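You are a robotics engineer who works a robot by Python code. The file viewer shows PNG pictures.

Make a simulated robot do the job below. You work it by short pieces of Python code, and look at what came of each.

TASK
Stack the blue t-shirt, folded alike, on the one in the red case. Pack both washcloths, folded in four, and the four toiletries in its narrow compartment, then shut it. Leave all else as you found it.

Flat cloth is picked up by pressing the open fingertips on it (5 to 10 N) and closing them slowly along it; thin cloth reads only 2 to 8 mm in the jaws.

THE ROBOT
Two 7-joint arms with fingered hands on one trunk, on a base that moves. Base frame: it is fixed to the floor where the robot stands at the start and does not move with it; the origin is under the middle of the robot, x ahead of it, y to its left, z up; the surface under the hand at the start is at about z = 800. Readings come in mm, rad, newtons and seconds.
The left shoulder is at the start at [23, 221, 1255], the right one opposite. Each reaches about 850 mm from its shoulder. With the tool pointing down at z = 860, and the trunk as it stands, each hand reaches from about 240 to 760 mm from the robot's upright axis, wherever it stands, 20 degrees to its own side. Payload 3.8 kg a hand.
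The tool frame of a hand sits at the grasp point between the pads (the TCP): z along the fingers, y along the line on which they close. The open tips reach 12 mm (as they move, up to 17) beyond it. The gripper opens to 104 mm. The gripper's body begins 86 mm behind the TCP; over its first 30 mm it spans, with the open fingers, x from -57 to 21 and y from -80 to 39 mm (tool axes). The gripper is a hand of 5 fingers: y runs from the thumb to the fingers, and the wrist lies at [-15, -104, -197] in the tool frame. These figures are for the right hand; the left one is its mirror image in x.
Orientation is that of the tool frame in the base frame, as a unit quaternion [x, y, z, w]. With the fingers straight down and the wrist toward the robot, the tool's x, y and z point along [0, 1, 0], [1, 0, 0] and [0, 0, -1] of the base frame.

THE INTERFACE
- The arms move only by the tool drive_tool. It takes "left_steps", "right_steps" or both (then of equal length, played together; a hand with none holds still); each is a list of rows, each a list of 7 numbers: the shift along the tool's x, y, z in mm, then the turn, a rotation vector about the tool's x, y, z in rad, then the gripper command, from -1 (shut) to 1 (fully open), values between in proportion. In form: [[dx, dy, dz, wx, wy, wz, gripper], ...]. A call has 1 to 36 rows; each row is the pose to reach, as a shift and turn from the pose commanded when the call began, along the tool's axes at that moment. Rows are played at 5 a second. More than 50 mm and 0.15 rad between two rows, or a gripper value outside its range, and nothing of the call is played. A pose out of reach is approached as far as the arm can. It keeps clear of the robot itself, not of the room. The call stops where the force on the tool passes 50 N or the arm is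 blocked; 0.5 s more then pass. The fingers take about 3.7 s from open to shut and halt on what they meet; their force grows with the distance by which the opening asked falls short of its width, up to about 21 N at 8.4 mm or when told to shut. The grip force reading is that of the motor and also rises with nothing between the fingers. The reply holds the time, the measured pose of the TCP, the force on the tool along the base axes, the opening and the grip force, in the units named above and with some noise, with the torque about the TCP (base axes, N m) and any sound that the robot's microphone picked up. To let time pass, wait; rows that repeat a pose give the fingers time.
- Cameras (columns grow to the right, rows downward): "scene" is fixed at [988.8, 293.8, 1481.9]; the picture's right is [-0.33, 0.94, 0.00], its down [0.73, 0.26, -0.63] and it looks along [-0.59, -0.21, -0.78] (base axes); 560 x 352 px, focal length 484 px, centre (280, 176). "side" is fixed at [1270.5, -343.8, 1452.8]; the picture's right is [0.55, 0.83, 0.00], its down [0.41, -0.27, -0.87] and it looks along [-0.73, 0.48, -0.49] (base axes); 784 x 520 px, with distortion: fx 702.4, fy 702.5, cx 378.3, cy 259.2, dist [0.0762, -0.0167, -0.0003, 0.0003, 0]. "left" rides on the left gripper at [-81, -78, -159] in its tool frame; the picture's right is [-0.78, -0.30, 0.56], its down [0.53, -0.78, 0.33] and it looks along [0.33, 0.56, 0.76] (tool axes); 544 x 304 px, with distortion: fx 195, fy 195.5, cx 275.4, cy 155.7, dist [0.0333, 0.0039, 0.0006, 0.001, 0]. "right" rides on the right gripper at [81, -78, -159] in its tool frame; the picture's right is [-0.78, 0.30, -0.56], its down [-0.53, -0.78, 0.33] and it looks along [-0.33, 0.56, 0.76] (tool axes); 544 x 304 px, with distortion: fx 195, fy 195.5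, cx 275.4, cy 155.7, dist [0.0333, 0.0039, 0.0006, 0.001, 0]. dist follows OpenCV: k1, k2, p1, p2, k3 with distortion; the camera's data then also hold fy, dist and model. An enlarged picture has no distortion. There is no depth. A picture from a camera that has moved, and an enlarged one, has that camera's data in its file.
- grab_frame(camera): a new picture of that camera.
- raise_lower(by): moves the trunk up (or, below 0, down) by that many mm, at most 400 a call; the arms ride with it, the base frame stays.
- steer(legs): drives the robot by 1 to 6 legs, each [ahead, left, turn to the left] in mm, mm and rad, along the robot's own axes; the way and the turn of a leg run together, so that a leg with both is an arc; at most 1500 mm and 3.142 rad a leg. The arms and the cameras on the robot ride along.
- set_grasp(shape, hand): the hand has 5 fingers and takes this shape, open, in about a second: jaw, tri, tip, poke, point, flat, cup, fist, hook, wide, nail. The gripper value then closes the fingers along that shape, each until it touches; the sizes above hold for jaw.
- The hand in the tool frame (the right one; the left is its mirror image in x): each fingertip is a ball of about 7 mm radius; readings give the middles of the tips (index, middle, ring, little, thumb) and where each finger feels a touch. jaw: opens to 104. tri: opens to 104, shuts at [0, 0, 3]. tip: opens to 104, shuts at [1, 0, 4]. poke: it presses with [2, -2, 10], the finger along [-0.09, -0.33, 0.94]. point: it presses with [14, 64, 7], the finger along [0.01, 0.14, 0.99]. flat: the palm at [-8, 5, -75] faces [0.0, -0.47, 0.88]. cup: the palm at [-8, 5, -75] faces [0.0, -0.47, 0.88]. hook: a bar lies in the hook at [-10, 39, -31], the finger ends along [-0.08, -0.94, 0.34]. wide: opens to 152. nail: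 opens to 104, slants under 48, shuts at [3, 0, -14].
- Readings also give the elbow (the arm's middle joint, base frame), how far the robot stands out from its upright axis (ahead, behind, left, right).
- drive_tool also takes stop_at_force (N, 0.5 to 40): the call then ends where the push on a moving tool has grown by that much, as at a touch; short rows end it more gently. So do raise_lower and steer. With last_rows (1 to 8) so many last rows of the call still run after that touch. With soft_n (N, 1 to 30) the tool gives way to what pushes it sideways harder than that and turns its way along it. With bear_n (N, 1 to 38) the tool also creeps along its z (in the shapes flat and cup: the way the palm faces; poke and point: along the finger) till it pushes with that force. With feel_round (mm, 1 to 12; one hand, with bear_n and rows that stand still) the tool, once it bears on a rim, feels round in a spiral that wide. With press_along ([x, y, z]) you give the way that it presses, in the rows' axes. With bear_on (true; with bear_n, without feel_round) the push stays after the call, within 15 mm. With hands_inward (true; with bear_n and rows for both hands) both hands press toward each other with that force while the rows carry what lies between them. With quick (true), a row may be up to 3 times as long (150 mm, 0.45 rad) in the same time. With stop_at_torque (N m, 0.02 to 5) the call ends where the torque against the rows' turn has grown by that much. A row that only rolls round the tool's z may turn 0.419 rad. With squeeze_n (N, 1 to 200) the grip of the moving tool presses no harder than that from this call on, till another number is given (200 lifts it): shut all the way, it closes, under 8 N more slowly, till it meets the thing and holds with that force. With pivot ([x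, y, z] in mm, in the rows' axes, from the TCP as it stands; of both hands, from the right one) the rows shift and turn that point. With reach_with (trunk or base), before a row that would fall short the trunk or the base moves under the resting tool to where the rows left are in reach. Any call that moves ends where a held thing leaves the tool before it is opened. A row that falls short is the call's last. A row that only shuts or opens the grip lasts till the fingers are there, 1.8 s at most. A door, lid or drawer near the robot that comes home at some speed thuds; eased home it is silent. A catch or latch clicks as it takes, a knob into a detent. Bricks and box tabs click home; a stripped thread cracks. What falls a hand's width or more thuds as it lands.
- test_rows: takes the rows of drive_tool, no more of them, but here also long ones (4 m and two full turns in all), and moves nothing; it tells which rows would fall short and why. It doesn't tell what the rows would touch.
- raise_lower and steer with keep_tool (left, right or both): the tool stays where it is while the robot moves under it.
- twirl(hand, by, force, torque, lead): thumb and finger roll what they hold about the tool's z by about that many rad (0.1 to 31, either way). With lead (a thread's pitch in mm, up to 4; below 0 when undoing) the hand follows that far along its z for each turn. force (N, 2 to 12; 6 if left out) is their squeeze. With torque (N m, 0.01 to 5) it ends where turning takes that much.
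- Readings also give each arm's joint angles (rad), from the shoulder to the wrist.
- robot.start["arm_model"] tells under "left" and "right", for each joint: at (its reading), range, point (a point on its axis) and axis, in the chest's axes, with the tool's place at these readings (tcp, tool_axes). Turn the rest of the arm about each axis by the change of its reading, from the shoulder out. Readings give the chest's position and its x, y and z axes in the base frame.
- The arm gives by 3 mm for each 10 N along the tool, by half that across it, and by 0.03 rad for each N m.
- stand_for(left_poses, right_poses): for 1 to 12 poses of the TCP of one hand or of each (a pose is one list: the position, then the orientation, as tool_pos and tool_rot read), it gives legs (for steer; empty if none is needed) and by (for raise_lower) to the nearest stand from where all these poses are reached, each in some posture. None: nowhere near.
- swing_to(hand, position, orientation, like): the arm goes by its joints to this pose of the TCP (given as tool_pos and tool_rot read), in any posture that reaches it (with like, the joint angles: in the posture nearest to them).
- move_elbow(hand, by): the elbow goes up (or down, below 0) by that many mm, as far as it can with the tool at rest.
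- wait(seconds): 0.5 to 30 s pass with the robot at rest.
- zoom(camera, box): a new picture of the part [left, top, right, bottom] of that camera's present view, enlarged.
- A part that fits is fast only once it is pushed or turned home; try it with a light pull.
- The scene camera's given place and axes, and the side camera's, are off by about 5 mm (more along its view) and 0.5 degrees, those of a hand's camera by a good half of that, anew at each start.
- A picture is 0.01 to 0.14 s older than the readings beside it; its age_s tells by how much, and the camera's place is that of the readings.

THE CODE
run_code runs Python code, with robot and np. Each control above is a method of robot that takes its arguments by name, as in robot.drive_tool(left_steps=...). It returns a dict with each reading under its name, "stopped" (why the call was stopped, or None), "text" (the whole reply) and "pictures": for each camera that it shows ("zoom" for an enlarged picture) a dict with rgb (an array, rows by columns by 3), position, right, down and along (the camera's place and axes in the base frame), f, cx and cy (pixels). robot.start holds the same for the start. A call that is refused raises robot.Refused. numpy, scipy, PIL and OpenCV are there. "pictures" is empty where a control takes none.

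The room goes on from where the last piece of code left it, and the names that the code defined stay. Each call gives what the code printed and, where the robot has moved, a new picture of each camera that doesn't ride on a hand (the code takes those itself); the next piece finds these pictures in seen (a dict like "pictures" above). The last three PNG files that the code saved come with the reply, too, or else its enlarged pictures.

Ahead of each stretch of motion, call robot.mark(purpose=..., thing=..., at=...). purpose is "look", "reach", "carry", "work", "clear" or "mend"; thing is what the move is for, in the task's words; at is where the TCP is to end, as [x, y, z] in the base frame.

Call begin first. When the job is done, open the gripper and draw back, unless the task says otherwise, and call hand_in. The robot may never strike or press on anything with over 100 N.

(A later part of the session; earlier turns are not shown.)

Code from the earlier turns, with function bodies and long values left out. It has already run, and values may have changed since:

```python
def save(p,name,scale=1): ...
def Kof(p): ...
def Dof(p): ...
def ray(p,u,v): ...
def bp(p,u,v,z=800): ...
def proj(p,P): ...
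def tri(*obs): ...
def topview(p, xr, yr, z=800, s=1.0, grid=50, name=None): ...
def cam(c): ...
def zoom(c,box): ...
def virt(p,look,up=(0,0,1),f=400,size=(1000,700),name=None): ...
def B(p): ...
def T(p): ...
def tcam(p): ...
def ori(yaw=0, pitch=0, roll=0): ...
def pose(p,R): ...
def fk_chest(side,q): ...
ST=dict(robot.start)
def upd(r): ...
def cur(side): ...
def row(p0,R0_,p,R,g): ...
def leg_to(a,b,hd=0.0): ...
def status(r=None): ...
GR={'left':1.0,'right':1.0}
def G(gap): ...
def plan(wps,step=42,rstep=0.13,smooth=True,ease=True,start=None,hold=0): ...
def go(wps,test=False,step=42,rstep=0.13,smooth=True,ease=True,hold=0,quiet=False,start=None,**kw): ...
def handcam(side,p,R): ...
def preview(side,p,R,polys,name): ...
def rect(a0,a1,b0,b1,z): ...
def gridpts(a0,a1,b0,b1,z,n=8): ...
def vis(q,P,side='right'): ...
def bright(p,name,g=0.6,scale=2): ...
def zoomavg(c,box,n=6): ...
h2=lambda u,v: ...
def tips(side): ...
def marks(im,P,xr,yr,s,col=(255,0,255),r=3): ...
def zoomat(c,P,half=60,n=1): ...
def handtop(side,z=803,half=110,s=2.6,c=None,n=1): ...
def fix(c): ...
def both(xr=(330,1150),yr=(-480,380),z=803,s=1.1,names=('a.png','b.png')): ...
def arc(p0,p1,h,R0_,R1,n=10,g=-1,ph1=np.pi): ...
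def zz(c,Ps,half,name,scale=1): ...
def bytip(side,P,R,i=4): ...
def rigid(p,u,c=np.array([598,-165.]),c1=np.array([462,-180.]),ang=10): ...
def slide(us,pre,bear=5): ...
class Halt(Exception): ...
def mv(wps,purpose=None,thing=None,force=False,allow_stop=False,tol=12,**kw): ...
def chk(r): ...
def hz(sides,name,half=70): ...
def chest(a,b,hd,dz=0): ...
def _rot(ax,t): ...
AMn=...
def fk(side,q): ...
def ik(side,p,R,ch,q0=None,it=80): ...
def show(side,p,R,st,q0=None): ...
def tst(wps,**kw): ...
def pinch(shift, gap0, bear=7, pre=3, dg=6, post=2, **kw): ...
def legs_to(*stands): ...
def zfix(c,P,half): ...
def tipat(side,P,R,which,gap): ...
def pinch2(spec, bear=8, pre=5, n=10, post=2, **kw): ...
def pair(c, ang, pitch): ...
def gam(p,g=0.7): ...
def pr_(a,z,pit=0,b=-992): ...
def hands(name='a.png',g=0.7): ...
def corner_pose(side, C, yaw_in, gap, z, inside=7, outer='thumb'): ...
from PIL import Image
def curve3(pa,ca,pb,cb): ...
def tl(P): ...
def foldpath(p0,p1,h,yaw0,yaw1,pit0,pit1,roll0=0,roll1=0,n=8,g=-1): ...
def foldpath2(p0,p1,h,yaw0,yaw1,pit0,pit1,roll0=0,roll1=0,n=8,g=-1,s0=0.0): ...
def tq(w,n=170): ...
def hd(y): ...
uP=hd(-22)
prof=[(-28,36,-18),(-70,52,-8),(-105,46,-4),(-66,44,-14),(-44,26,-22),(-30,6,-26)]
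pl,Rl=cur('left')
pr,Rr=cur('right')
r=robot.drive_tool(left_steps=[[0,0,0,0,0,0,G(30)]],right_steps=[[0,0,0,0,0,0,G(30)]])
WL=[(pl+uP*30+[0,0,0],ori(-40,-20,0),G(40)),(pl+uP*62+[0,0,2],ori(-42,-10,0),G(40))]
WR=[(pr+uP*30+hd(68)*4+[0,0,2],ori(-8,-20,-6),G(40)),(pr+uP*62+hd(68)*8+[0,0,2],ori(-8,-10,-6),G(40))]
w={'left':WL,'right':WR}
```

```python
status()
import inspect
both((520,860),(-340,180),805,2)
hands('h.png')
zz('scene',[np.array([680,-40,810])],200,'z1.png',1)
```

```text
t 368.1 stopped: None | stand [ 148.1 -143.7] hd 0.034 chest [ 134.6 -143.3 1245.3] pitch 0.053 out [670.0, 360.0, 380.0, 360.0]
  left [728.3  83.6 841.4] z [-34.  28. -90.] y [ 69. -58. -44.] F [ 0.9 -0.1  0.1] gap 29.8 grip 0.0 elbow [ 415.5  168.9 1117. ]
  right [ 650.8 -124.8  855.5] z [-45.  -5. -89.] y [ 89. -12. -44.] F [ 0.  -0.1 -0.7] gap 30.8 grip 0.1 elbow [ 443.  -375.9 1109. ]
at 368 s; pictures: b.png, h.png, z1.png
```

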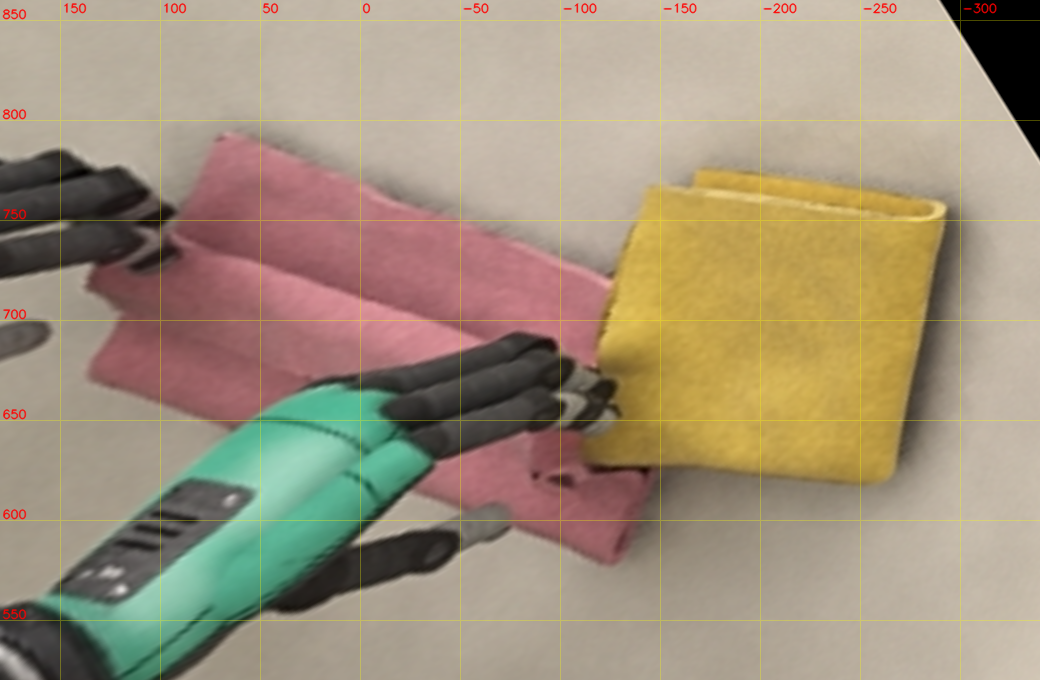

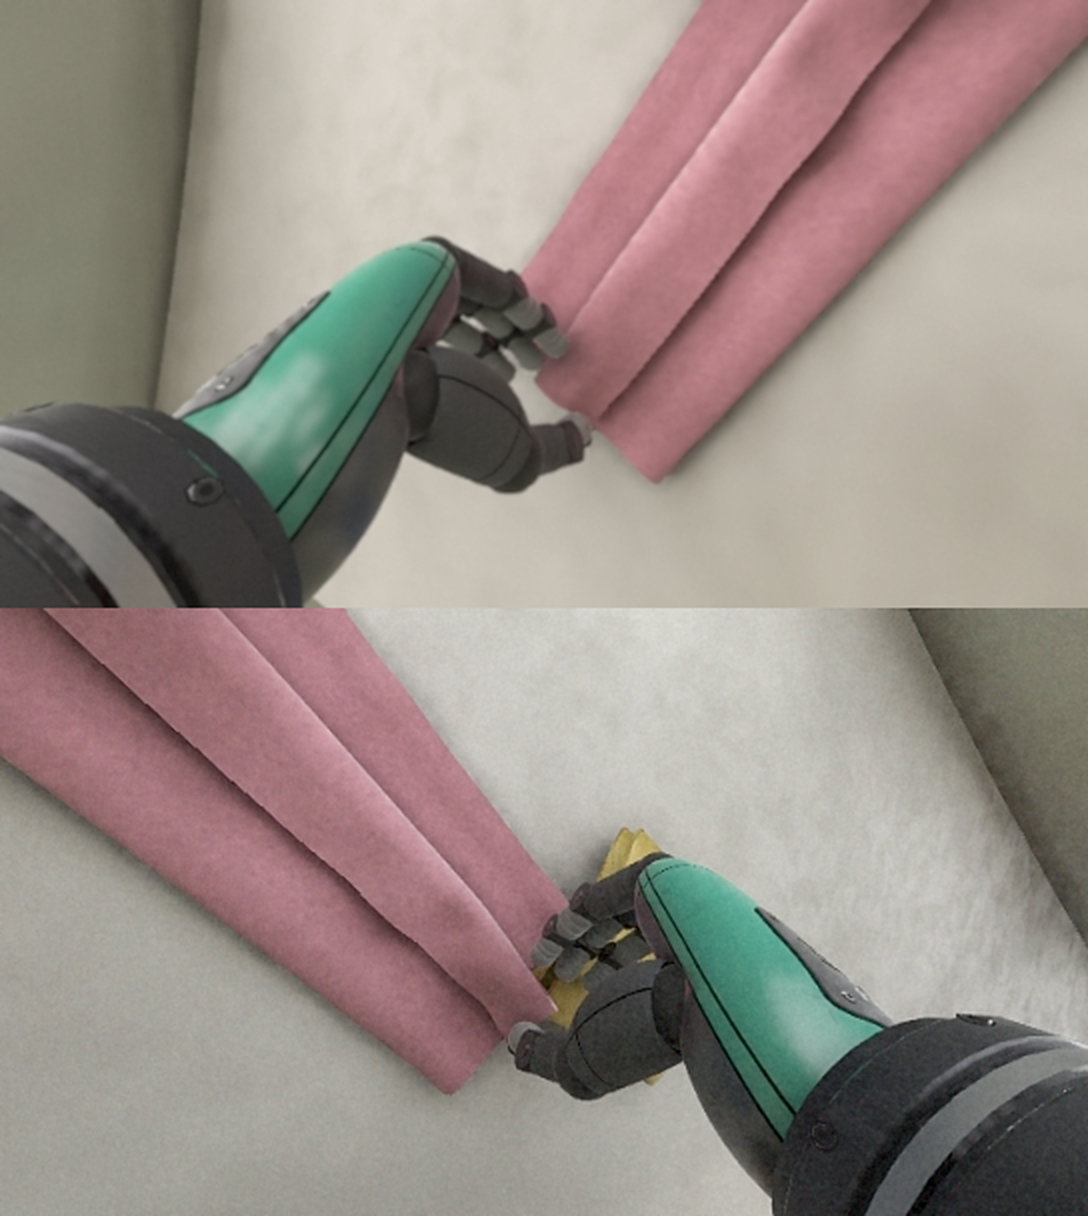

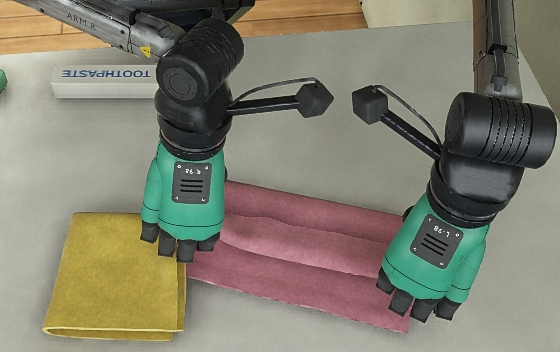

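```python
print(tips('left')); print(tips('right'))
pl=zoomat('left',np.array([670,0,815]),half=150); pr=zoomat('right',np.array([670,0,815]),half=150)
bright(pl,'a.png',0.8,2); bright(pr,'b.png',0.8,2)
ps=zoomat('side',np.array([670,0,815]),half=150); bright(ps,'c.png',0.8,1.4)
print(pl['rgb'].shape,pr['rgb'].shape,ps['rgb'].shape)
```

```text
[[737.6  67.8 828.4]
 [749.7  79.5 827.8]
 [760.7  91.8 832.4]
 [776.7  99.4 841.7]
 [712.4  97.7 849.3]]
[[ 669.7 -122.2  842.2]
 [ 667.1 -138.3  843.1]
 [ 668.6 -155.5  848.4]
 [ 674.8 -169.5  859.3]
 [ 628.4 -122.6  863.5]]
(307, 544, 3) (307, 544, 3) (521, 784, 3)
at 368 s; pictures: a.png, b.png, c.png
```

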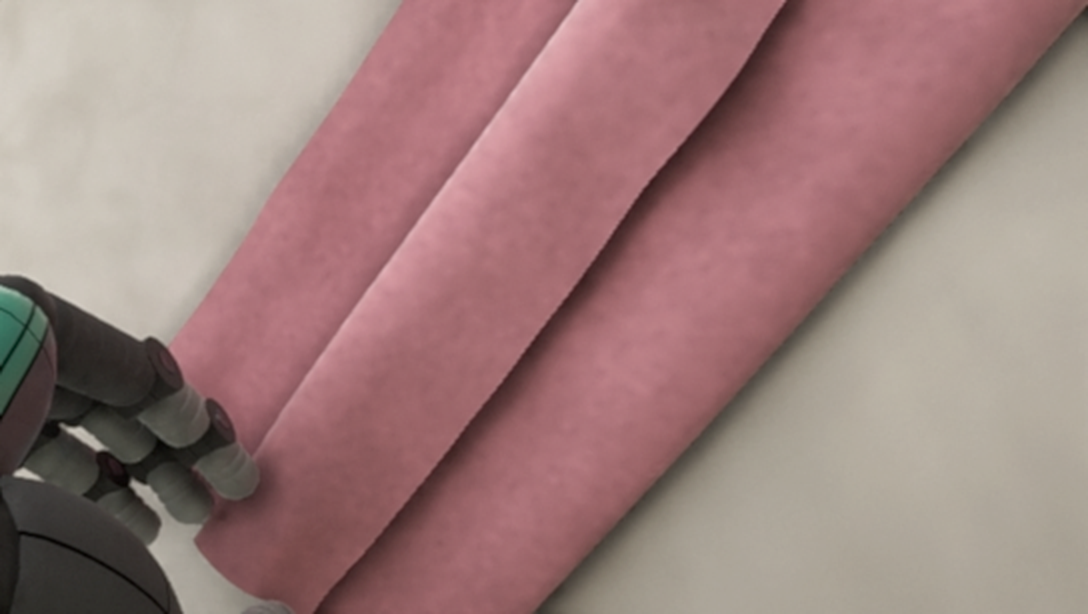

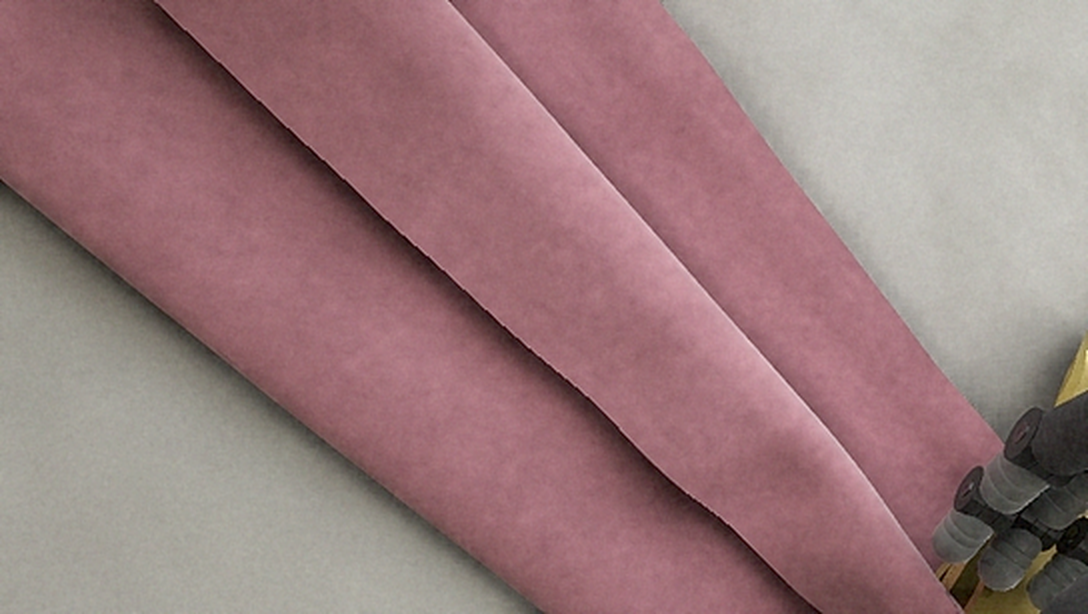

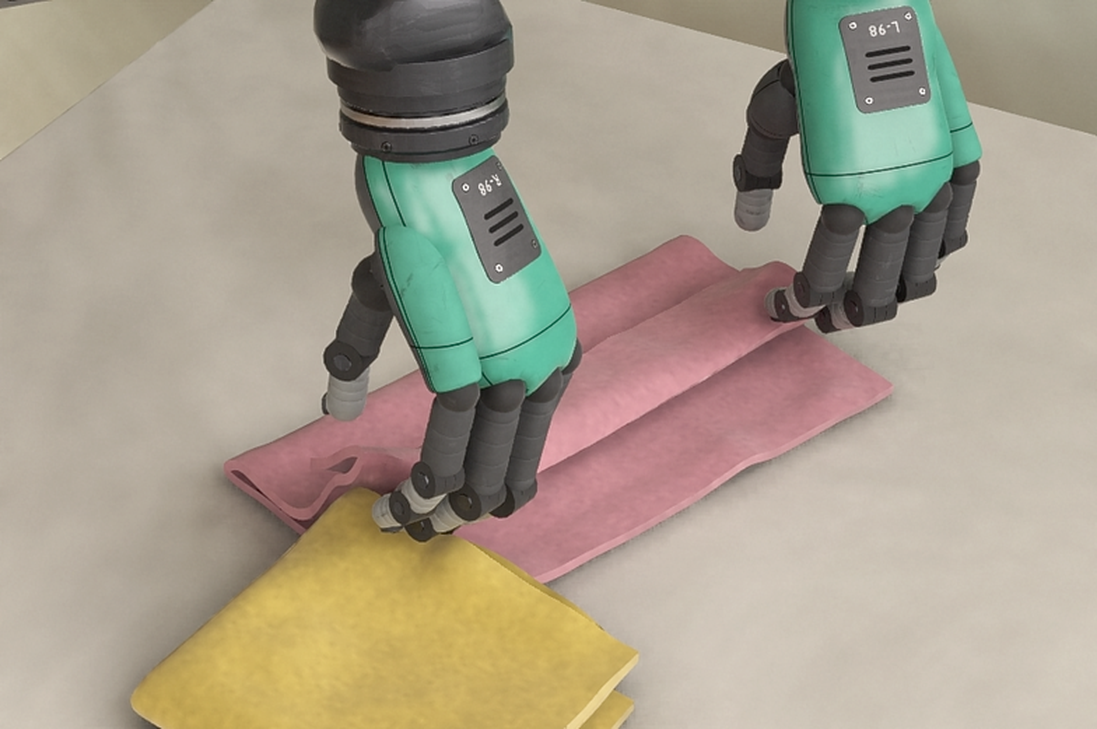

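```python
def ontop(p,xr,yr,z,s): return topview(p,xr,yr,z=z,s=s,grid=25)
xr=(560,800); yr=(-170,130)
# points along the flap edge in each picture (pixels of the 2x images)
EL=[(783,3),(738,72),(645,187),(540,330),(440,460),(317,608)]
ER=[(153,0),(260,100),(400,232),(500,322),(590,397),(660,470),(725,520),(815,608)]
for z in (810,816,822,828):
    a=np.array([bp(pl,u/2,v/2,z) for u,v in EL]); b=np.array([bp(pr,u/2,v/2,z) for u,v in ER])
    uP=hd(-22); vP=hd(68)
    print(z,'L',[(round(x@vP),round(x@uP)) for x in a],'\n   R',[(round(x@vP),round(x@uP)) for x in b])
print('A',np.array([791,69,0])@vP,np.array([791,69,0])@uP,'D',np.array([697,-176,0])@vP,np.array([697,-176,0])@uP)
BL=[(577,0),(480,135),(380,270),(275,420)]; BR=[(450,0),(600,170),(740,325),(830,425),(940,580)]
for z in (816,822,828):
    a=np.array([bp(pl,u/2,v/2,z) for u,v in BL]); b=np.array([bp(pr,u/2,v/2,z) for u,v in BR])
    print('bulge',z,'L',[(round(x@vP),round(x@uP)) for x in a],'\n   R',[(round(x@vP),round(x@uP)) for x in b])
FL=[(1085,10),(900,215),(720,415),(540,608)]; FR=[(0,180),(230,365),(400,500),(540,610)]
for z in (806,812):
    a=np.array([bp(pl,u/2,v/2,z) for u,v in FL]); b=np.array([bp(pr,u/2,v/2,z) for u,v in FR])
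    print('fold',z,'L',[(round(x@vP),round(x@uP)) for x in a],'\n   R',[(round(x@vP),round(x@uP)) for x in b])
q=zoomat('side',np.array([630,-125,825]),half=65); bright(q,'a.png',0.8,1.3)
```

```text
810 L [(169, 629), (186, 627), (217, 626), (259, 622), (302, 620), (360, 618)] 
   R [(335, 610), (312, 612), (278, 614), (251, 616), (225, 619), (200, 619), (178, 623), (139, 625)]
816 L [(172, 629), (188, 627), (219, 626), (259, 622), (301, 620), (357, 618)] 
   R [(332, 611), (310, 612), (277, 614), (251, 616), (225, 619), (200, 619), (179, 623), (142, 624)]
822 L [(175, 629), (191, 627), (220, 626), (260, 622), (300, 620), (355, 618)] 
   R [(329, 611), (307, 612), (275, 614), (250, 616), (225, 619), (201, 620), (180, 623), (144, 624)]
828 L [(178, 629), (193, 626), (222, 625), (260, 622), (300, 620), (352, 618)] 
   R [(325, 611), (305, 613), (274, 614), (249, 616), (225, 619), (202, 620), (181, 623), (146, 624)]
A 360.28950135709465 707.5545740166309 D 97.91643720713607 712.1779070742514
bulge 816 L [(192, 668), (229, 666), (271, 665), (323, 663)] 
   R [(310, 656), (266, 658), (217, 661), (180, 663), (119, 659)]
bulge 822 L [(194, 666), (230, 665), (271, 664), (321, 661)] 
   R [(307, 655), (265, 657), (217, 660), (182, 662), (122, 658)]
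bulge 828 L [(196, 665), (232, 663), (271, 662), (320, 660)] 
   R [(305, 654), (264, 656), (218, 659), (183, 660), (125, 657)]
fold 806 L [(143, 581), (193, 579), (250, 576), (317, 574)] 
   R [(322, 566), (275, 568), (232, 570), (190, 573)]
fold 812 L [(147, 582), (195, 580), (251, 578), (316, 576)] 
   R [(319, 568), (273, 570), (232, 572), (191, 574)]
at 368 s; pictures: a.png
```

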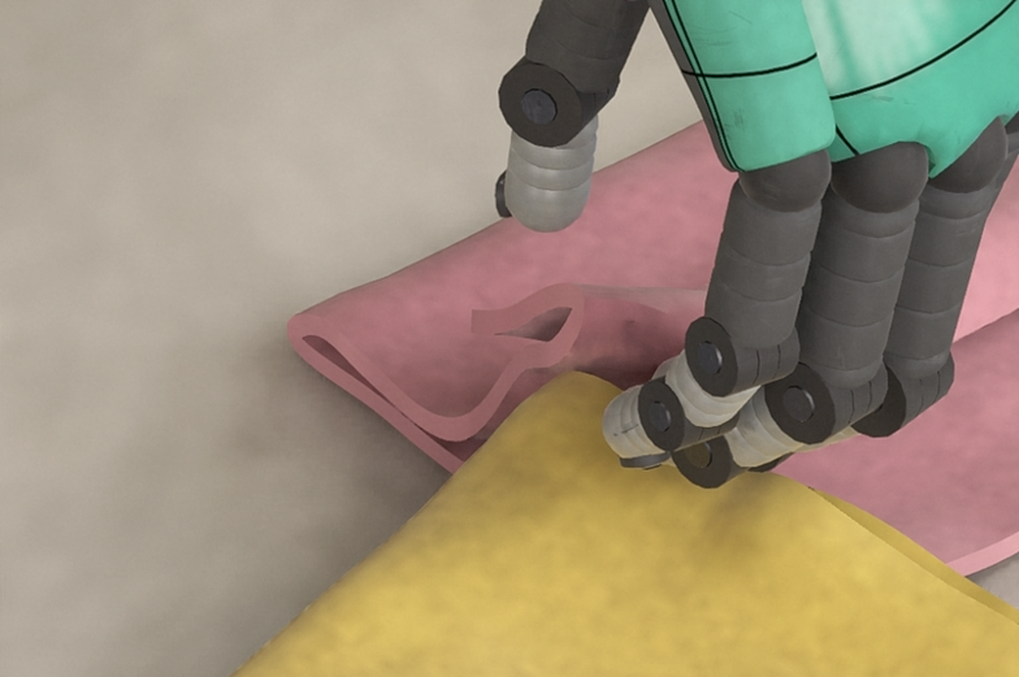

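```python
def UV(u,v,z): 
    p=u*uP+v*vP; p[2]=z; return p
Rs_=ori(-22,20,0)
w={}
for s,v,z0 in (('left',312,816),('right',168,822)):
    Rm=ori(-26 if s=='left' else -18,0,0)
    w[s]=[tipat(s,UV(612,v+(15 if s=='left' else -15),z0+42),Rm,'thumb',55),
          tipat(s,UV(600,v,z0+16),Rs_,'thumb',70),
          tipat(s,UV(605,v,z0+1),Rs_,'thumb',70),
          tipat(s,UV(630,v,z0),Rs_,'thumb',70),
          tipat(s,UV(685,v,z0),Rs_,'thumb',70),
          tipat(s,UV(705,v,z0+10),Rs_,'thumb',70),
          tipat(s,UV(715,v,z0+45),Rs_,'thumb',70)]
print(tq(w,400))
rows,ab=plan(w,step=22,rstep=0.12)
for s in ab:
    print(s)
    for p,R,g in ab[s]:
        gap=(g+1)/2*104; sg=1 if s=='left' else -1
        th=p+R@np.array([0,-(gap/2+7.5),2.7]); ix=p+R@np.array([-6*sg,gap/2+7.5,3.5]); rg=p+R@np.array([28*sg,gap/2+7.5,0])
        print(np.round(th),np.round(ix),np.round(rg))
```

```text
12 rows; every row is in reach
left
[710.  94. 853.] [740.  63. 833.] [763.  88. 836.]
[706.  89. 858.] [744.  55. 841.] [764.  82. 845.]
[701.  83. 860.] [746.  48. 848.] [765.  76. 852.]
[695.  78. 860.] [748.  42. 853.] [765.  72. 857.]
[690.  74. 858.] [750.  38. 857.] [765.  68. 861.]
[684.  71. 853.] [749.  34. 860.] [763.  65. 864.]
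[677.  68. 844.] [746.  31. 861.] [759.  63. 865.]
[673.  65. 833.] [745.  29. 860.] [757.  61. 864.]
[680.  62. 817.] [753.  26. 845.] [764.  58. 848.]
[700.  54. 816.] [772.  18. 844.] [784.  50. 848.]
[720.  46. 816.] [792.  10. 844.] [803.  42. 848.]
[739.  38. 816.] [811.   2. 844.] [823.  34. 848.]
[759.  30. 817.] [831.  -6. 846.] [842.  26. 849.]
[773.  24. 831.] [845. -11. 859.] [857.  20. 862.]
[779.  22. 850.] [851. -14. 879.] [863.  18. 882.]
[780.  21. 861.] [852. -14. 889.] [864.  18. 893.]
right
[ 629. -118.  865.] [ 673. -119.  845.] [ 671. -153.  852.]
[ 629. -110.  868.] [ 680. -114.  851.] [ 675. -148.  857.]
[ 628. -103.  868.] [ 685. -110.  855.] [ 679. -143.  861.]
[626. -95. 867.] [ 690. -106.  859.] [ 681. -139.  864.]
[625. -87. 864.] [ 693. -103.  863.] [ 683. -136.  867.]
[623. -80. 859.] [695. -99. 866.] [ 683. -131.  870.]
[620. -73. 850.] [695. -95. 867.] [ 683. -126.  871.]
[619. -69. 839.] [696. -93. 866.] [ 682. -124.  870.]
[627. -72. 823.] [703. -96. 851.] [ 689. -127.  854.]
[646. -80. 822.] [ 723. -104.  850.] [ 709. -135.  854.]
[666. -88. 822.] [ 742. -112.  850.] [ 728. -143.  854.]
[685. -96. 822.] [ 762. -120.  850.] [ 748. -151.  854.]
[ 705. -103.  823.] [ 781. -128.  852.] [ 767. -159.  855.]
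[ 719. -109.  837.] [ 796. -134.  865.] [ 782. -165.  868.]
[ 725. -112.  856.] [ 802. -136.  885.] [ 788. -167.  888.]
[ 726. -112.  867.] [ 802. -137.  895.] [ 789. -168.  899.]
at 368 s; pictures: scene, side
```

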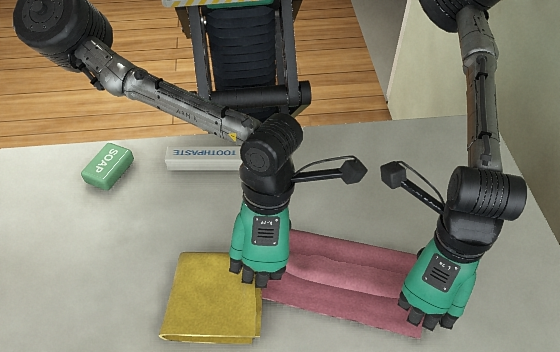

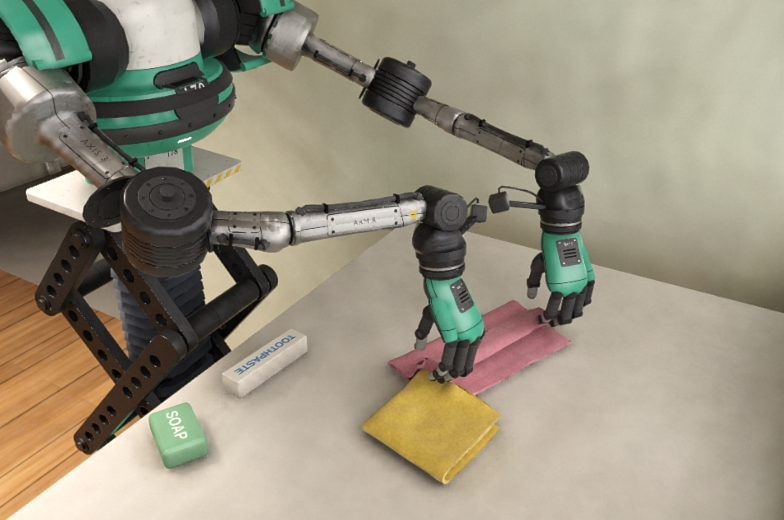

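```python
w={}
for s,v,z0,ro in (('left',318,816,-17),('right',166,822,12)):
    Rs_=ori(-22,23,ro); Rm=ori(-26 if s=='left' else -18,0,ro*0.7)
    w[s]=[tipat(s,UV(612,v+(15 if s=='left' else -15),z0+44),Rm,'thumb',55),
          tipat(s,UV(600,v,z0+16),Rs_,'thumb',76),
          tipat(s,UV(605,v,z0+1),Rs_,'thumb',76),
          tipat(s,UV(630,v,z0),Rs_,'thumb',76),
          tipat(s,UV(685,v,z0),Rs_,'thumb',76),
          tipat(s,UV(703,v,z0+10),Rs_,'thumb',76),
          tipat(s,UV(712,v,z0+45),Rs_,'thumb',76)]
print(tq(w,400))
rows,ab=plan(w,step=18,rstep=0.12)
def camsep(ab):
    return [round(float(np.linalg.norm((l[0]+l[1]@np.array([-81,-78,-159]))-(r[0]+r[1]@np.array([81,-78,-159]))))) for l,r in zip(ab['left'],ab['right'])]
print(camsep(ab))
if min(camsep(ab))>75:
    mv(w,'work','pink washcloth',step=18,rstep=0.12)
    both((520,860),(-340,180),805,2); hands('h.png')
```

```text
13 rows; every row is in reach
[56, 64, 71, 78, 84, 84, 81, 77, 76, 76, 76, 76, 76, 76, 76, 76, 76, 76]
at 368 s; pictures: scene, side
```

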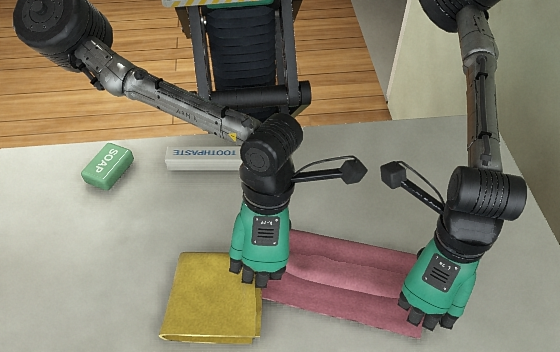

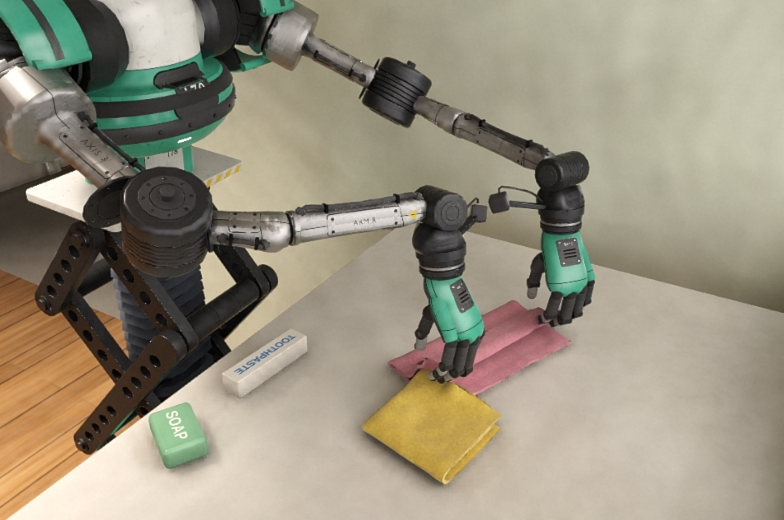

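```python
mv(w,'work','pink washcloth',step=18,rstep=0.12)
both((520,860),(-340,180),805,2); hands('h.png')
```

```text
t 372.1 stopped: None | stand [ 148.1 -143.7] hd 0.034 chest [ 134.6 -143.3 1245.4] pitch 0.053 out [740.0, 360.0, 400.0, 360.0]
  left [817.8  13.7 881.2] z [ 23. -41. -88.] y [ 85. -35.  39.] F [ 1.1  0.6 -1.2] gap 76.8 grip 0.0 elbow [ 367.5  189.1 1060.1]
  right [ 759.8 -128.9  887.5] z [ 43.   5. -90.] y [ 85. -35.  39.] F [-0.2 -0.  -0.5] gap 75.4 grip 0.2 elbow [ 433.4 -401.2 1096. ]
  >> ["left joints allow a turn about the tool's z of: [0.524, 0.0]", "right joints allow a turn about the tool's z of: [1.396, -2.793]", 'stops so far: 1, the hardest at 54 N']
at 372 s; pictures: scene, side, a.png, b.png, h.png
```

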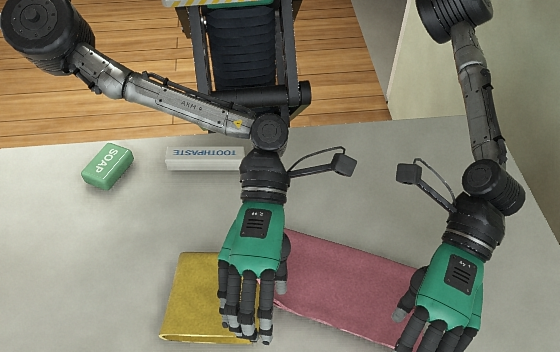

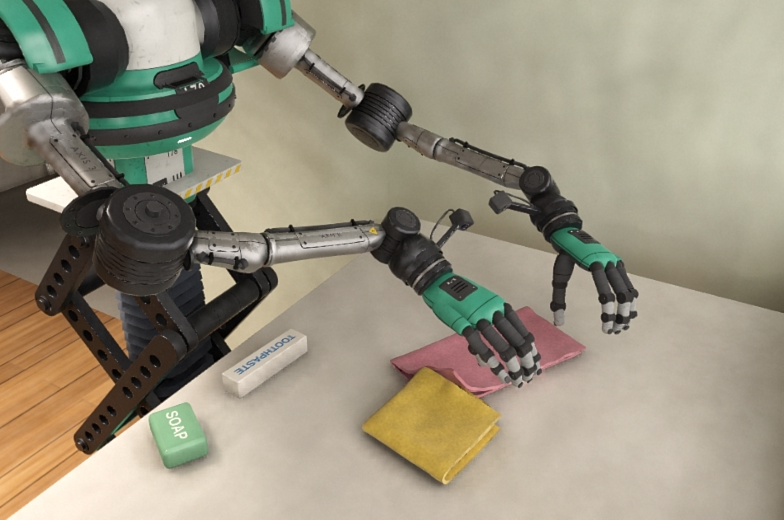

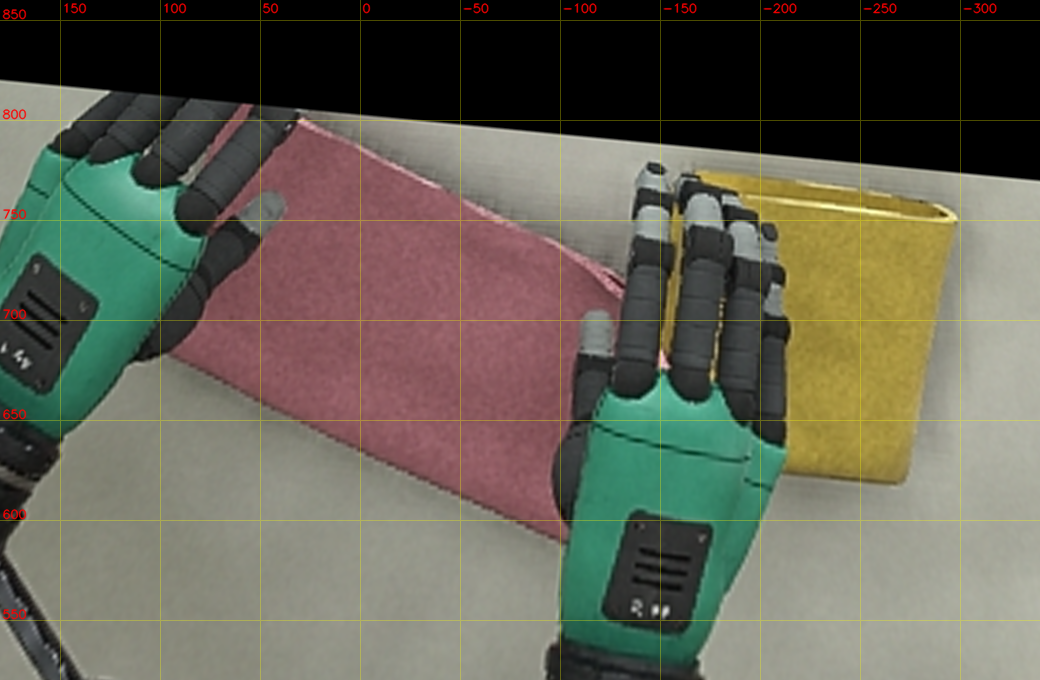

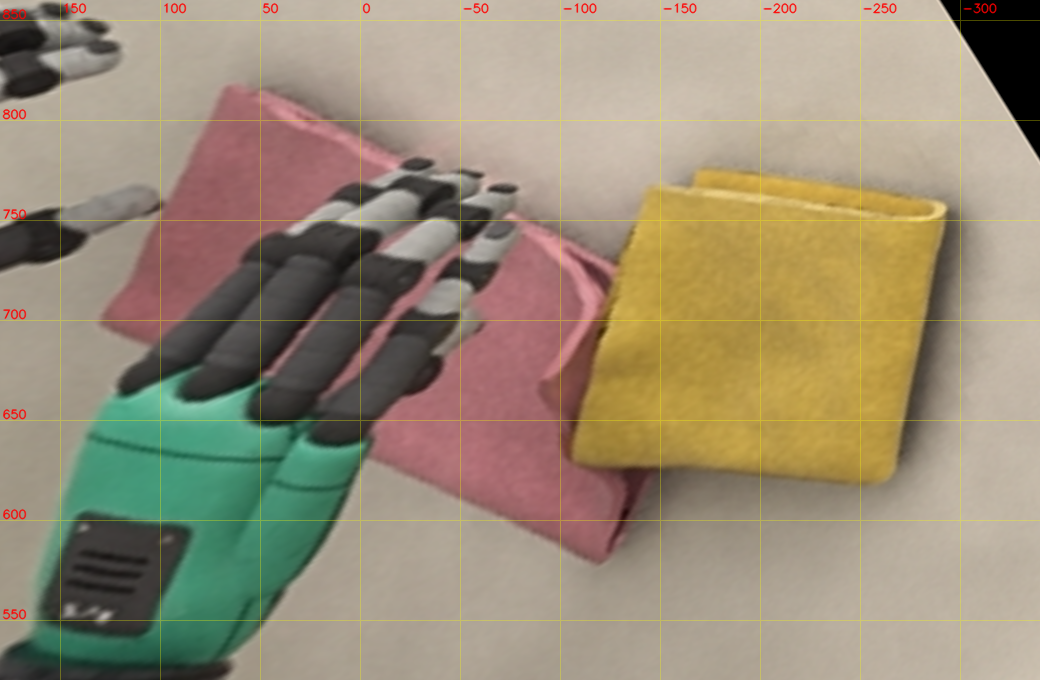

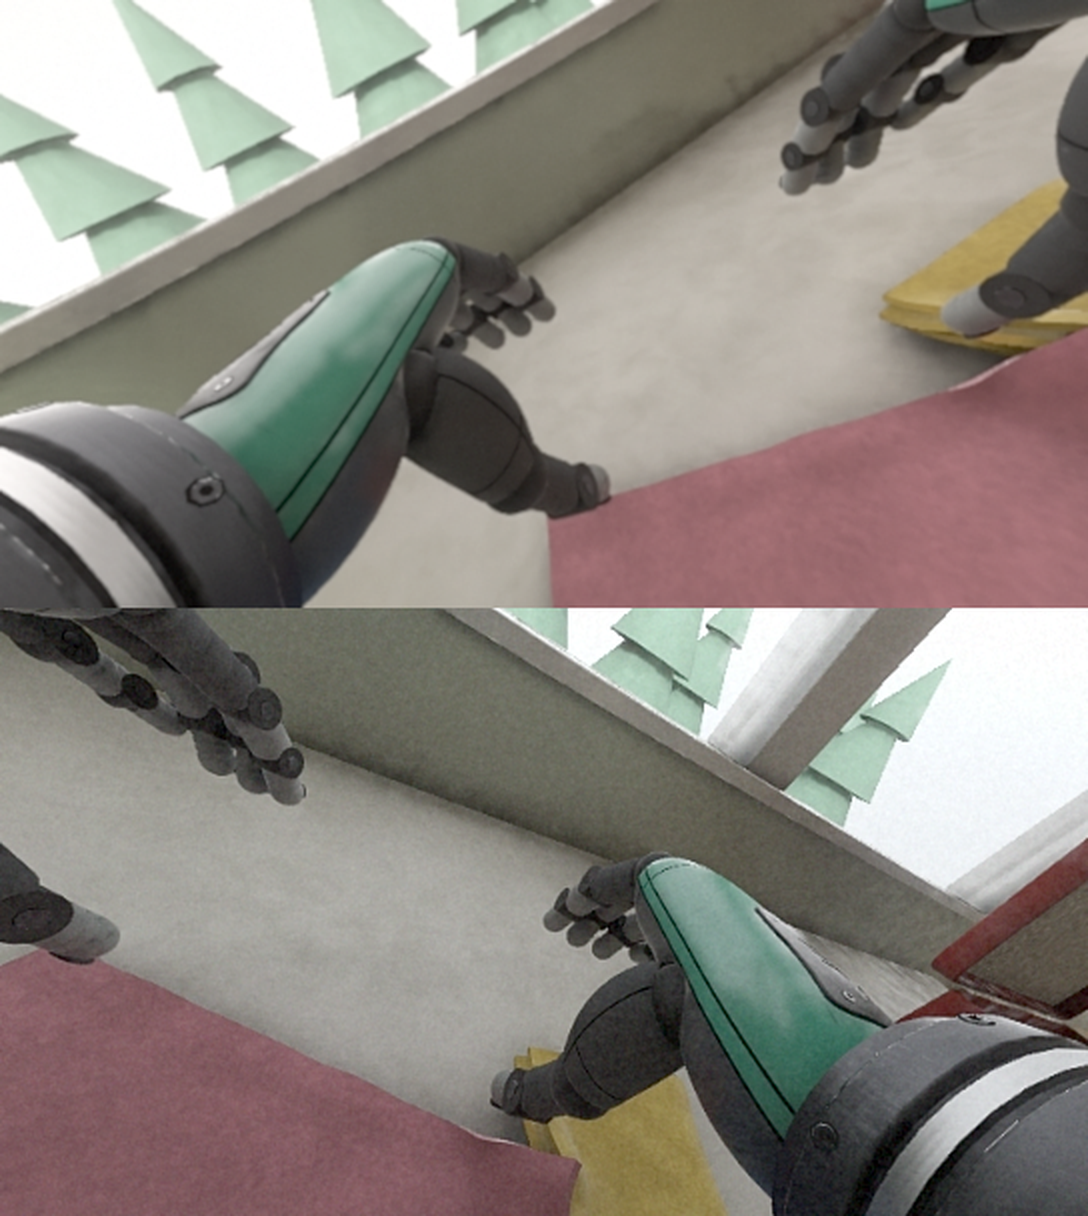

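```python
q=zoomat('side',np.array([665,-135,820]),half=75); bright(q,'a.png',0.8,1.3)
q2=zoomat('right',np.array([665,-135,820]),half=110); bright(q2,'b.png',0.7,2)
q3=zoomat('side',np.array([760,60,805]),half=75); bright(q3,'c.png',0.8,1.3)
```

```text
at 372 s; pictures: a.png, b.png, c.png
```

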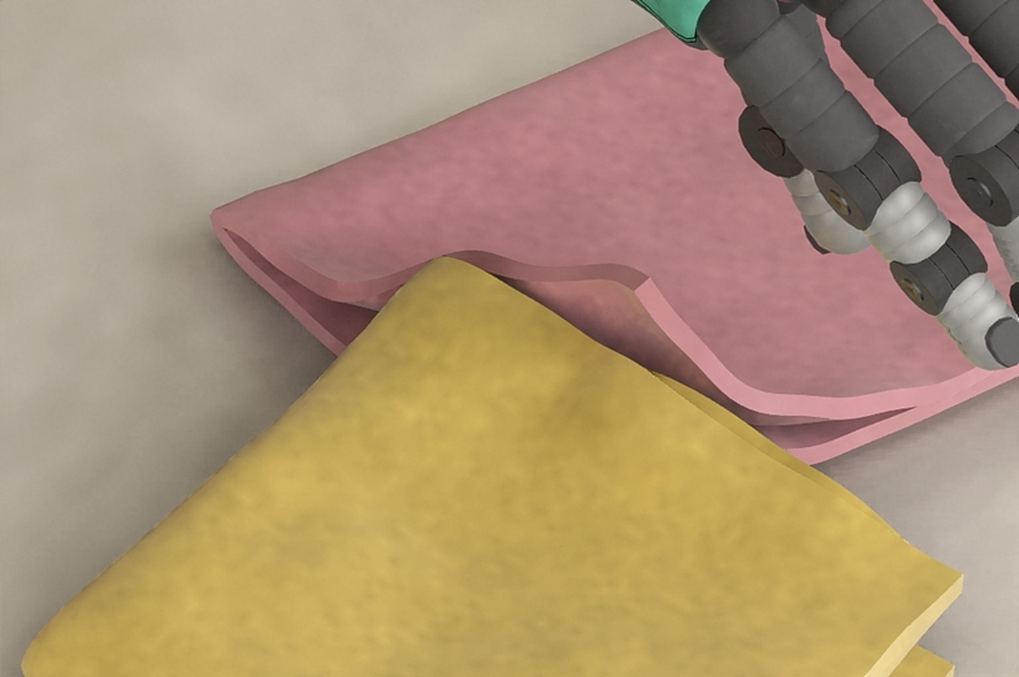

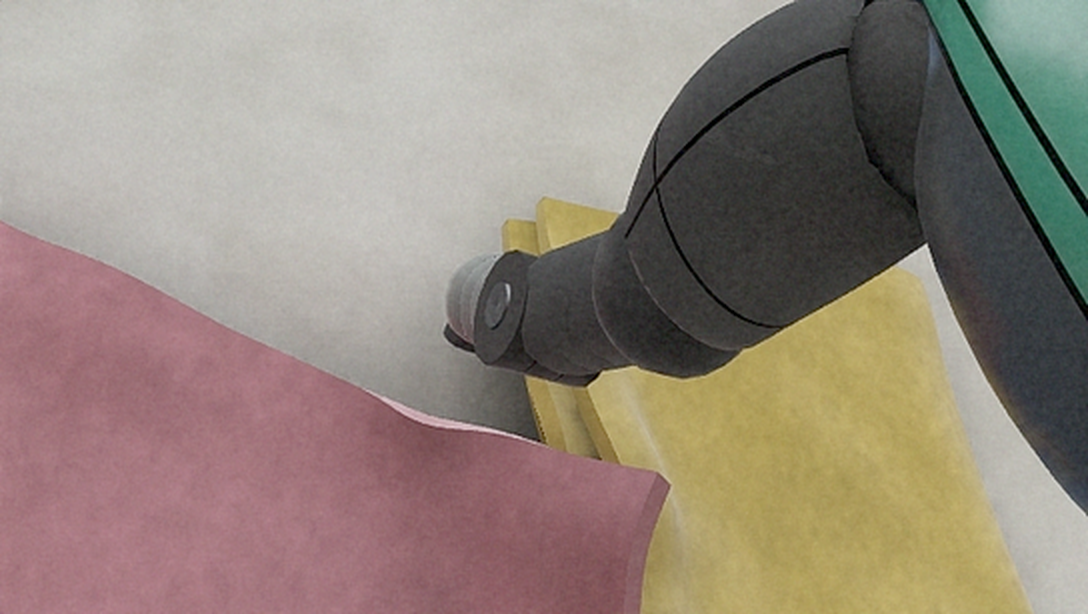

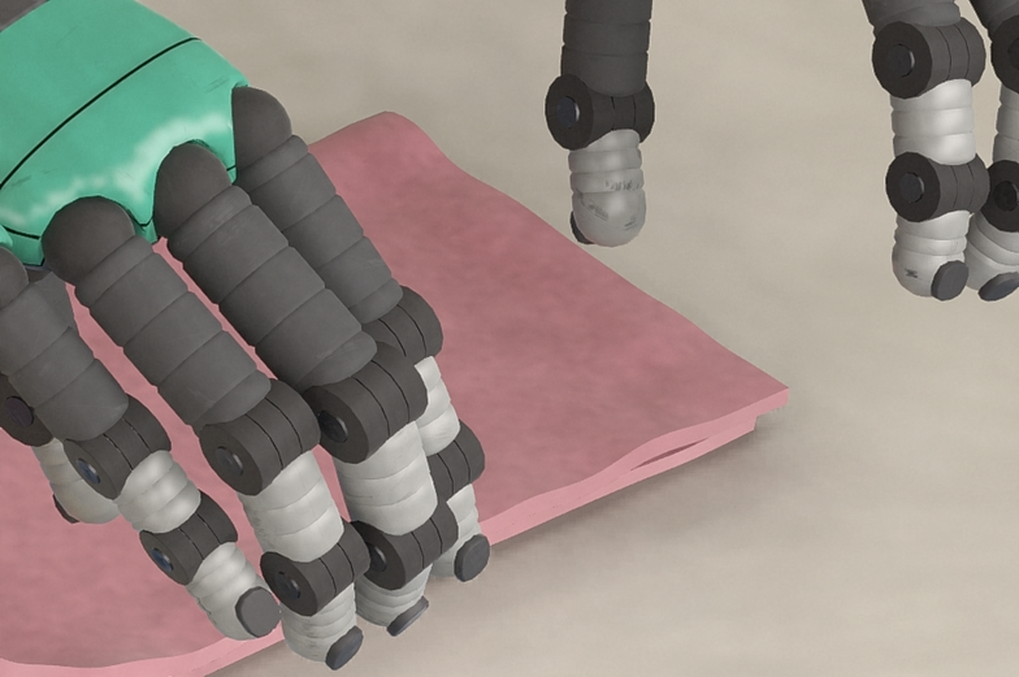

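```python
FLc=bp(q3,789/1.3,388/1.3,808); NLc=bp(q3,388/1.3,116/1.3,811); NRc=bp(q,213/1.3,214/1.3,811); Ml=bp(q3,590/1.3,258/1.3,808)
print(FLc,NLc,NRc,Ml,np.linalg.norm(NLc-NRc),np.linalg.norm(FLc-NLc),np.degrees(np.arctan2(*(NRc-NLc)[[1,0]])),np.degrees(np.arctan2(*(FLc-NLc)[[1,0]])))
print('yellow corner',bp(q,447/1.3,258/1.3,835),'C',bp(q,650/1.3,278/1.3,835), tri((q,645/1.3,283/1.3),(q2,662/2,478/2)))
print('yellow far-left top', tri((q,962/1.3,576/1.3),(q2,543/2,199/2)))
print(ST['left_joint_angles'] if 'left_joint_angles' in ST else [k for k in ST if 'joint' in k])
yw=-116; d2=hd(yw)
Mend=(FLc+NLc)/2
Pth=Mend-d2*12; Pth[2]=812
Rp=ori(yw,7,0)
pg=tipat('left',Pth,Rp,'thumb',45); print(pg[0])
wl=[(cur('left')[0]+np.array([-25,25,12]),ori(-60,12,-10),G(60)),(pg[0]+np.array([0,0,35]),Rp,G(45))]
wr=[(np.array([730,-190,905.]),ori(20,12,6),G(66)),(np.array([690,-275,905.]),ori(83,5,0),G(55))]
print(tq({'left':wl,'right':wr},900))
```

```text
[819.1  70.8 808. ] [702.5 125.4 811. ] [ 583.4 -119.3  811. ] [763.7  96.9 808. ] 272.1345558708412 128.78534748713423 -115.93656565672087 -25.09706969856415
yellow corner [ 648.5 -133.9  835. ] C [ 687.5 -117.8  835. ] (array([ 697.4, -145.8,  856.7]), [1.4, 1.4])
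yellow far-left top (array([ 772.6, -155. ,  821.8]), [1.1, 1.1])
['left_joint angles', 'right_joint angles', "right joints allow a turn about the tool's z of", "left joints allow a turn about the tool's z of"]
[753.1  82.4 818.3]
16 rows; left hand would fall short: row 7, 8, 9, 10, 11, 12, 13, 14, 15, 16 (row 7: the arm is stretched; short by 7.0 mm and 0.14 rad; the last pose is in reach with the trunk moved by -250.0 mm; with reach_with the robot looks for a place from which the rows are in reach)
at 372 s; pictures: scene, side
```

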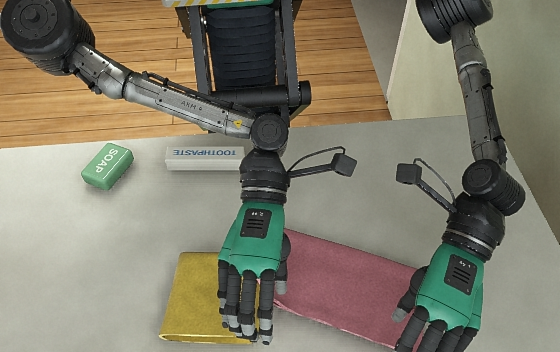

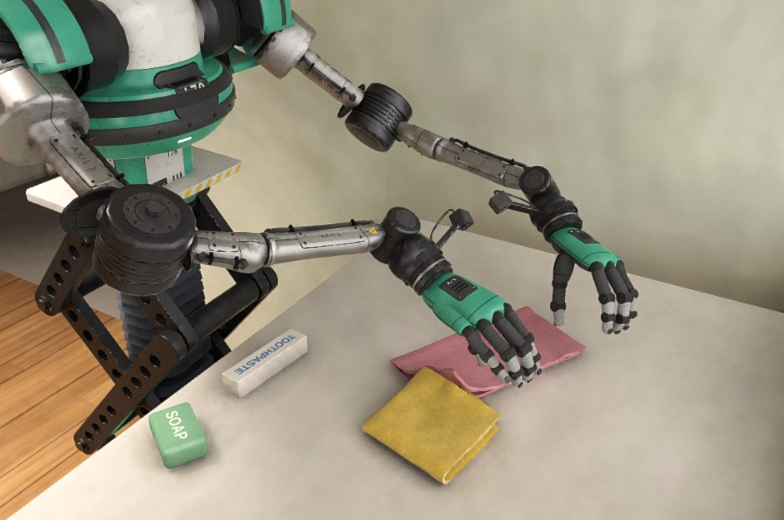

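```python
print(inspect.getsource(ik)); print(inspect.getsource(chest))
print(np.round(np.degrees([j['range'] for j in robot.start['arm_model']['left']['joints']])) if 'joints' in robot.start['arm_model']['left'] else robot.start['arm_model']['left'].keys())
print(np.round(np.degrees([j['range'] for j in robot.start['arm_model']['right']['joints']])))
print(np.round(np.degrees(ST['left_joint angles'])),np.round(np.degrees(ST['right_joint angles'])))
pe=np.array([*(Mend+d2*215)[:2],852.])
for st in [(148,-144,-12,-110),(135,-130,-20,-100),(130,-100,-25,-100)]:
    print(st)
    show('left',pg[0],Rp,st); show('left',pg[0],ori(yw,5,8),st); show('left',pe,ori(yw,-38,0),st)
    show('left',np.array([630,-20,825.]),ori(-75,5,0),st)
    show('right',np.array([688,-268,828.]),ori(83,5,0),st)
```

```text
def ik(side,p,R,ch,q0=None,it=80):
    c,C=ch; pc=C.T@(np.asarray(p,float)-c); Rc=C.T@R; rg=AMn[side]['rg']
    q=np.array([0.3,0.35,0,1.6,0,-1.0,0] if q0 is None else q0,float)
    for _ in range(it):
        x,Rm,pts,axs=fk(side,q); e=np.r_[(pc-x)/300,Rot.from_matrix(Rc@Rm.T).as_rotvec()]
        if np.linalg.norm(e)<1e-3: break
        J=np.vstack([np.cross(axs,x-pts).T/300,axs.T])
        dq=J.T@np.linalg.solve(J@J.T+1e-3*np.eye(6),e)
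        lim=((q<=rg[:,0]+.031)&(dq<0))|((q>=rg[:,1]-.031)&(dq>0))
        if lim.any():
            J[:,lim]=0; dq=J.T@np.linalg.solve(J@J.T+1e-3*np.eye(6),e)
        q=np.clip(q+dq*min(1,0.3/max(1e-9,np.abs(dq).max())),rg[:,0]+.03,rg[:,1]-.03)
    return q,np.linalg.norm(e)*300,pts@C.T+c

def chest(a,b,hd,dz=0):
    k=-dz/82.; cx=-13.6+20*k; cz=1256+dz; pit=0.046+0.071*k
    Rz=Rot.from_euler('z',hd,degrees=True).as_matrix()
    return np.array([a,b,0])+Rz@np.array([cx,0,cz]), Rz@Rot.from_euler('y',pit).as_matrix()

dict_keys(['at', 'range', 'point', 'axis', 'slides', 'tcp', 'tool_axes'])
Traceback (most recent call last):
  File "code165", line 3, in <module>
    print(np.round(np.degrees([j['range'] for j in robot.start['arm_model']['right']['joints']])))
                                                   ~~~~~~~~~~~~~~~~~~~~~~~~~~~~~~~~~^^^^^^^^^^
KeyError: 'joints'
at 372 s; pictures: none, as the robot has not moved
```

```python
print(np.round(np.degrees(AMn['left']['rg'])).tolist()); print(np.round(np.degrees(AMn['right']['rg'])).tolist())
print(np.round(np.degrees(ST['left_joint angles'])),np.round(np.degrees(ST['right_joint angles'])))
pe=np.array([*(Mend+d2*215)[:2],852.])
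for st in [(148,-144,-12,-110),(135,-130,-20,-100),(130,-100,-25,-100)]:
    print(st)
    show('left',pg[0],Rp,st); show('left',pg[0],ori(yw,5,8),st); show('left',pe,ori(yw,-38,0),st)
    show('left',np.array([630,-20,825.]),ori(-75,5,0),st)
    show('right',np.array([688,-268,828.]),ori(83,5,0),st)
```

```text
[[-66.0, 170.0], [-23.0, 147.0], [-147.0, 147.0], [2.0, 144.0], [-164.0, 164.0], [-115.0, 115.0], [-172.0, 172.0]]
[[-66.0, 170.0], [-23.0, 147.0], [-147.0, 147.0], [2.0, 144.0], [-164.0, 164.0], [-115.0, 115.0], [-172.0, 172.0]]
[ 46.  24. -38.  56.  85. -34. -34.] [ 62.  15. -87.  78.  -1. -75. 107.]
(148, -144, -12, -110)
left err 0 q [  65.   34.  -27.   37.   82. -108. -110.] elbow [ 495.  165. 1026.] wrist [ 822.  191. 1001.] d 607
left err 0 q [  55.   40.  -24.   53.   87. -102. -108.] elbow [ 466.  198. 1002.] wrist [ 795.  197. 1006.] d 582
left err 0 q [  54.   23.  -43.   94.   47. -113.  -60.] elbow [474. 111. 964.] wrist [ 663. -137. 1072.] d 467
left err 0 q [ 12.  40.  -1. 113.  72. -80. -44.] elbow [327. 234. 917.] wrist [ 613.  101. 1012.] d 391
right err 0 q [ 55.  10. -32.  67.  69. -87. -65.] elbow [ 370. -453.  959.] wrist [ 688. -390. 1015.] d 549
(135, -130, -20, -100)
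left err 0 q [  55.   43.  -21.   43.   86. -107. -108.] elbow [ 494.  179. 1023.] wrist [ 823.  191. 1001.] d 598
left err 0 q [  45.   48.  -17.   57.   91.  -99. -107.] elbow [ 466.  210. 1008.] wrist [ 795.  197. 1006.] d 573
left err 0 q [  48.   29.  -35.   97.   46. -113.  -59.] elbow [478. 113. 964.] wrist [ 663. -137. 1072.] d 457
left err 0 q [  0.  42.   9. 115.  74. -76. -43.] elbow [328. 247. 935.] wrist [ 613.  101. 1012.] d 383
right err 0 q [ 65.  -3. -36.  43.  69. -85. -77.] elbow [ 360. -412. 1014.] wrist [ 688. -390. 1015.] d 598
(130, -100, -25, -100)
left err 0 q [  47.   48.  -16.   52.   89. -104. -103.] elbow [ 494.  207. 1013.] wrist [ 823.  191. 1001.] d 584
left err 0 q [  36.   52.  -12.   64.   94.  -96. -103.] elbow [ 468.  237. 1004.] wrist [ 795.  197. 1006.] d 558
left err 0 q [  46.   30.  -34.   97.   46. -113.  -56.] elbow [491. 123. 964.] wrist [ 663. -137. 1072.] d 456
left err 0 q [ -4.  41.  13. 118.  72. -75. -40.] elbow [338. 265. 934.] wrist [ 613.  101. 1012.] d 372
right err 2 q [ 79. -15. -35.  11.  72. -82. -93.] elbow [ 367. -354. 1087.] wrist [ 686. -390. 1016.] d 623
at 372 s; pictures: none, as the robot has not moved
```

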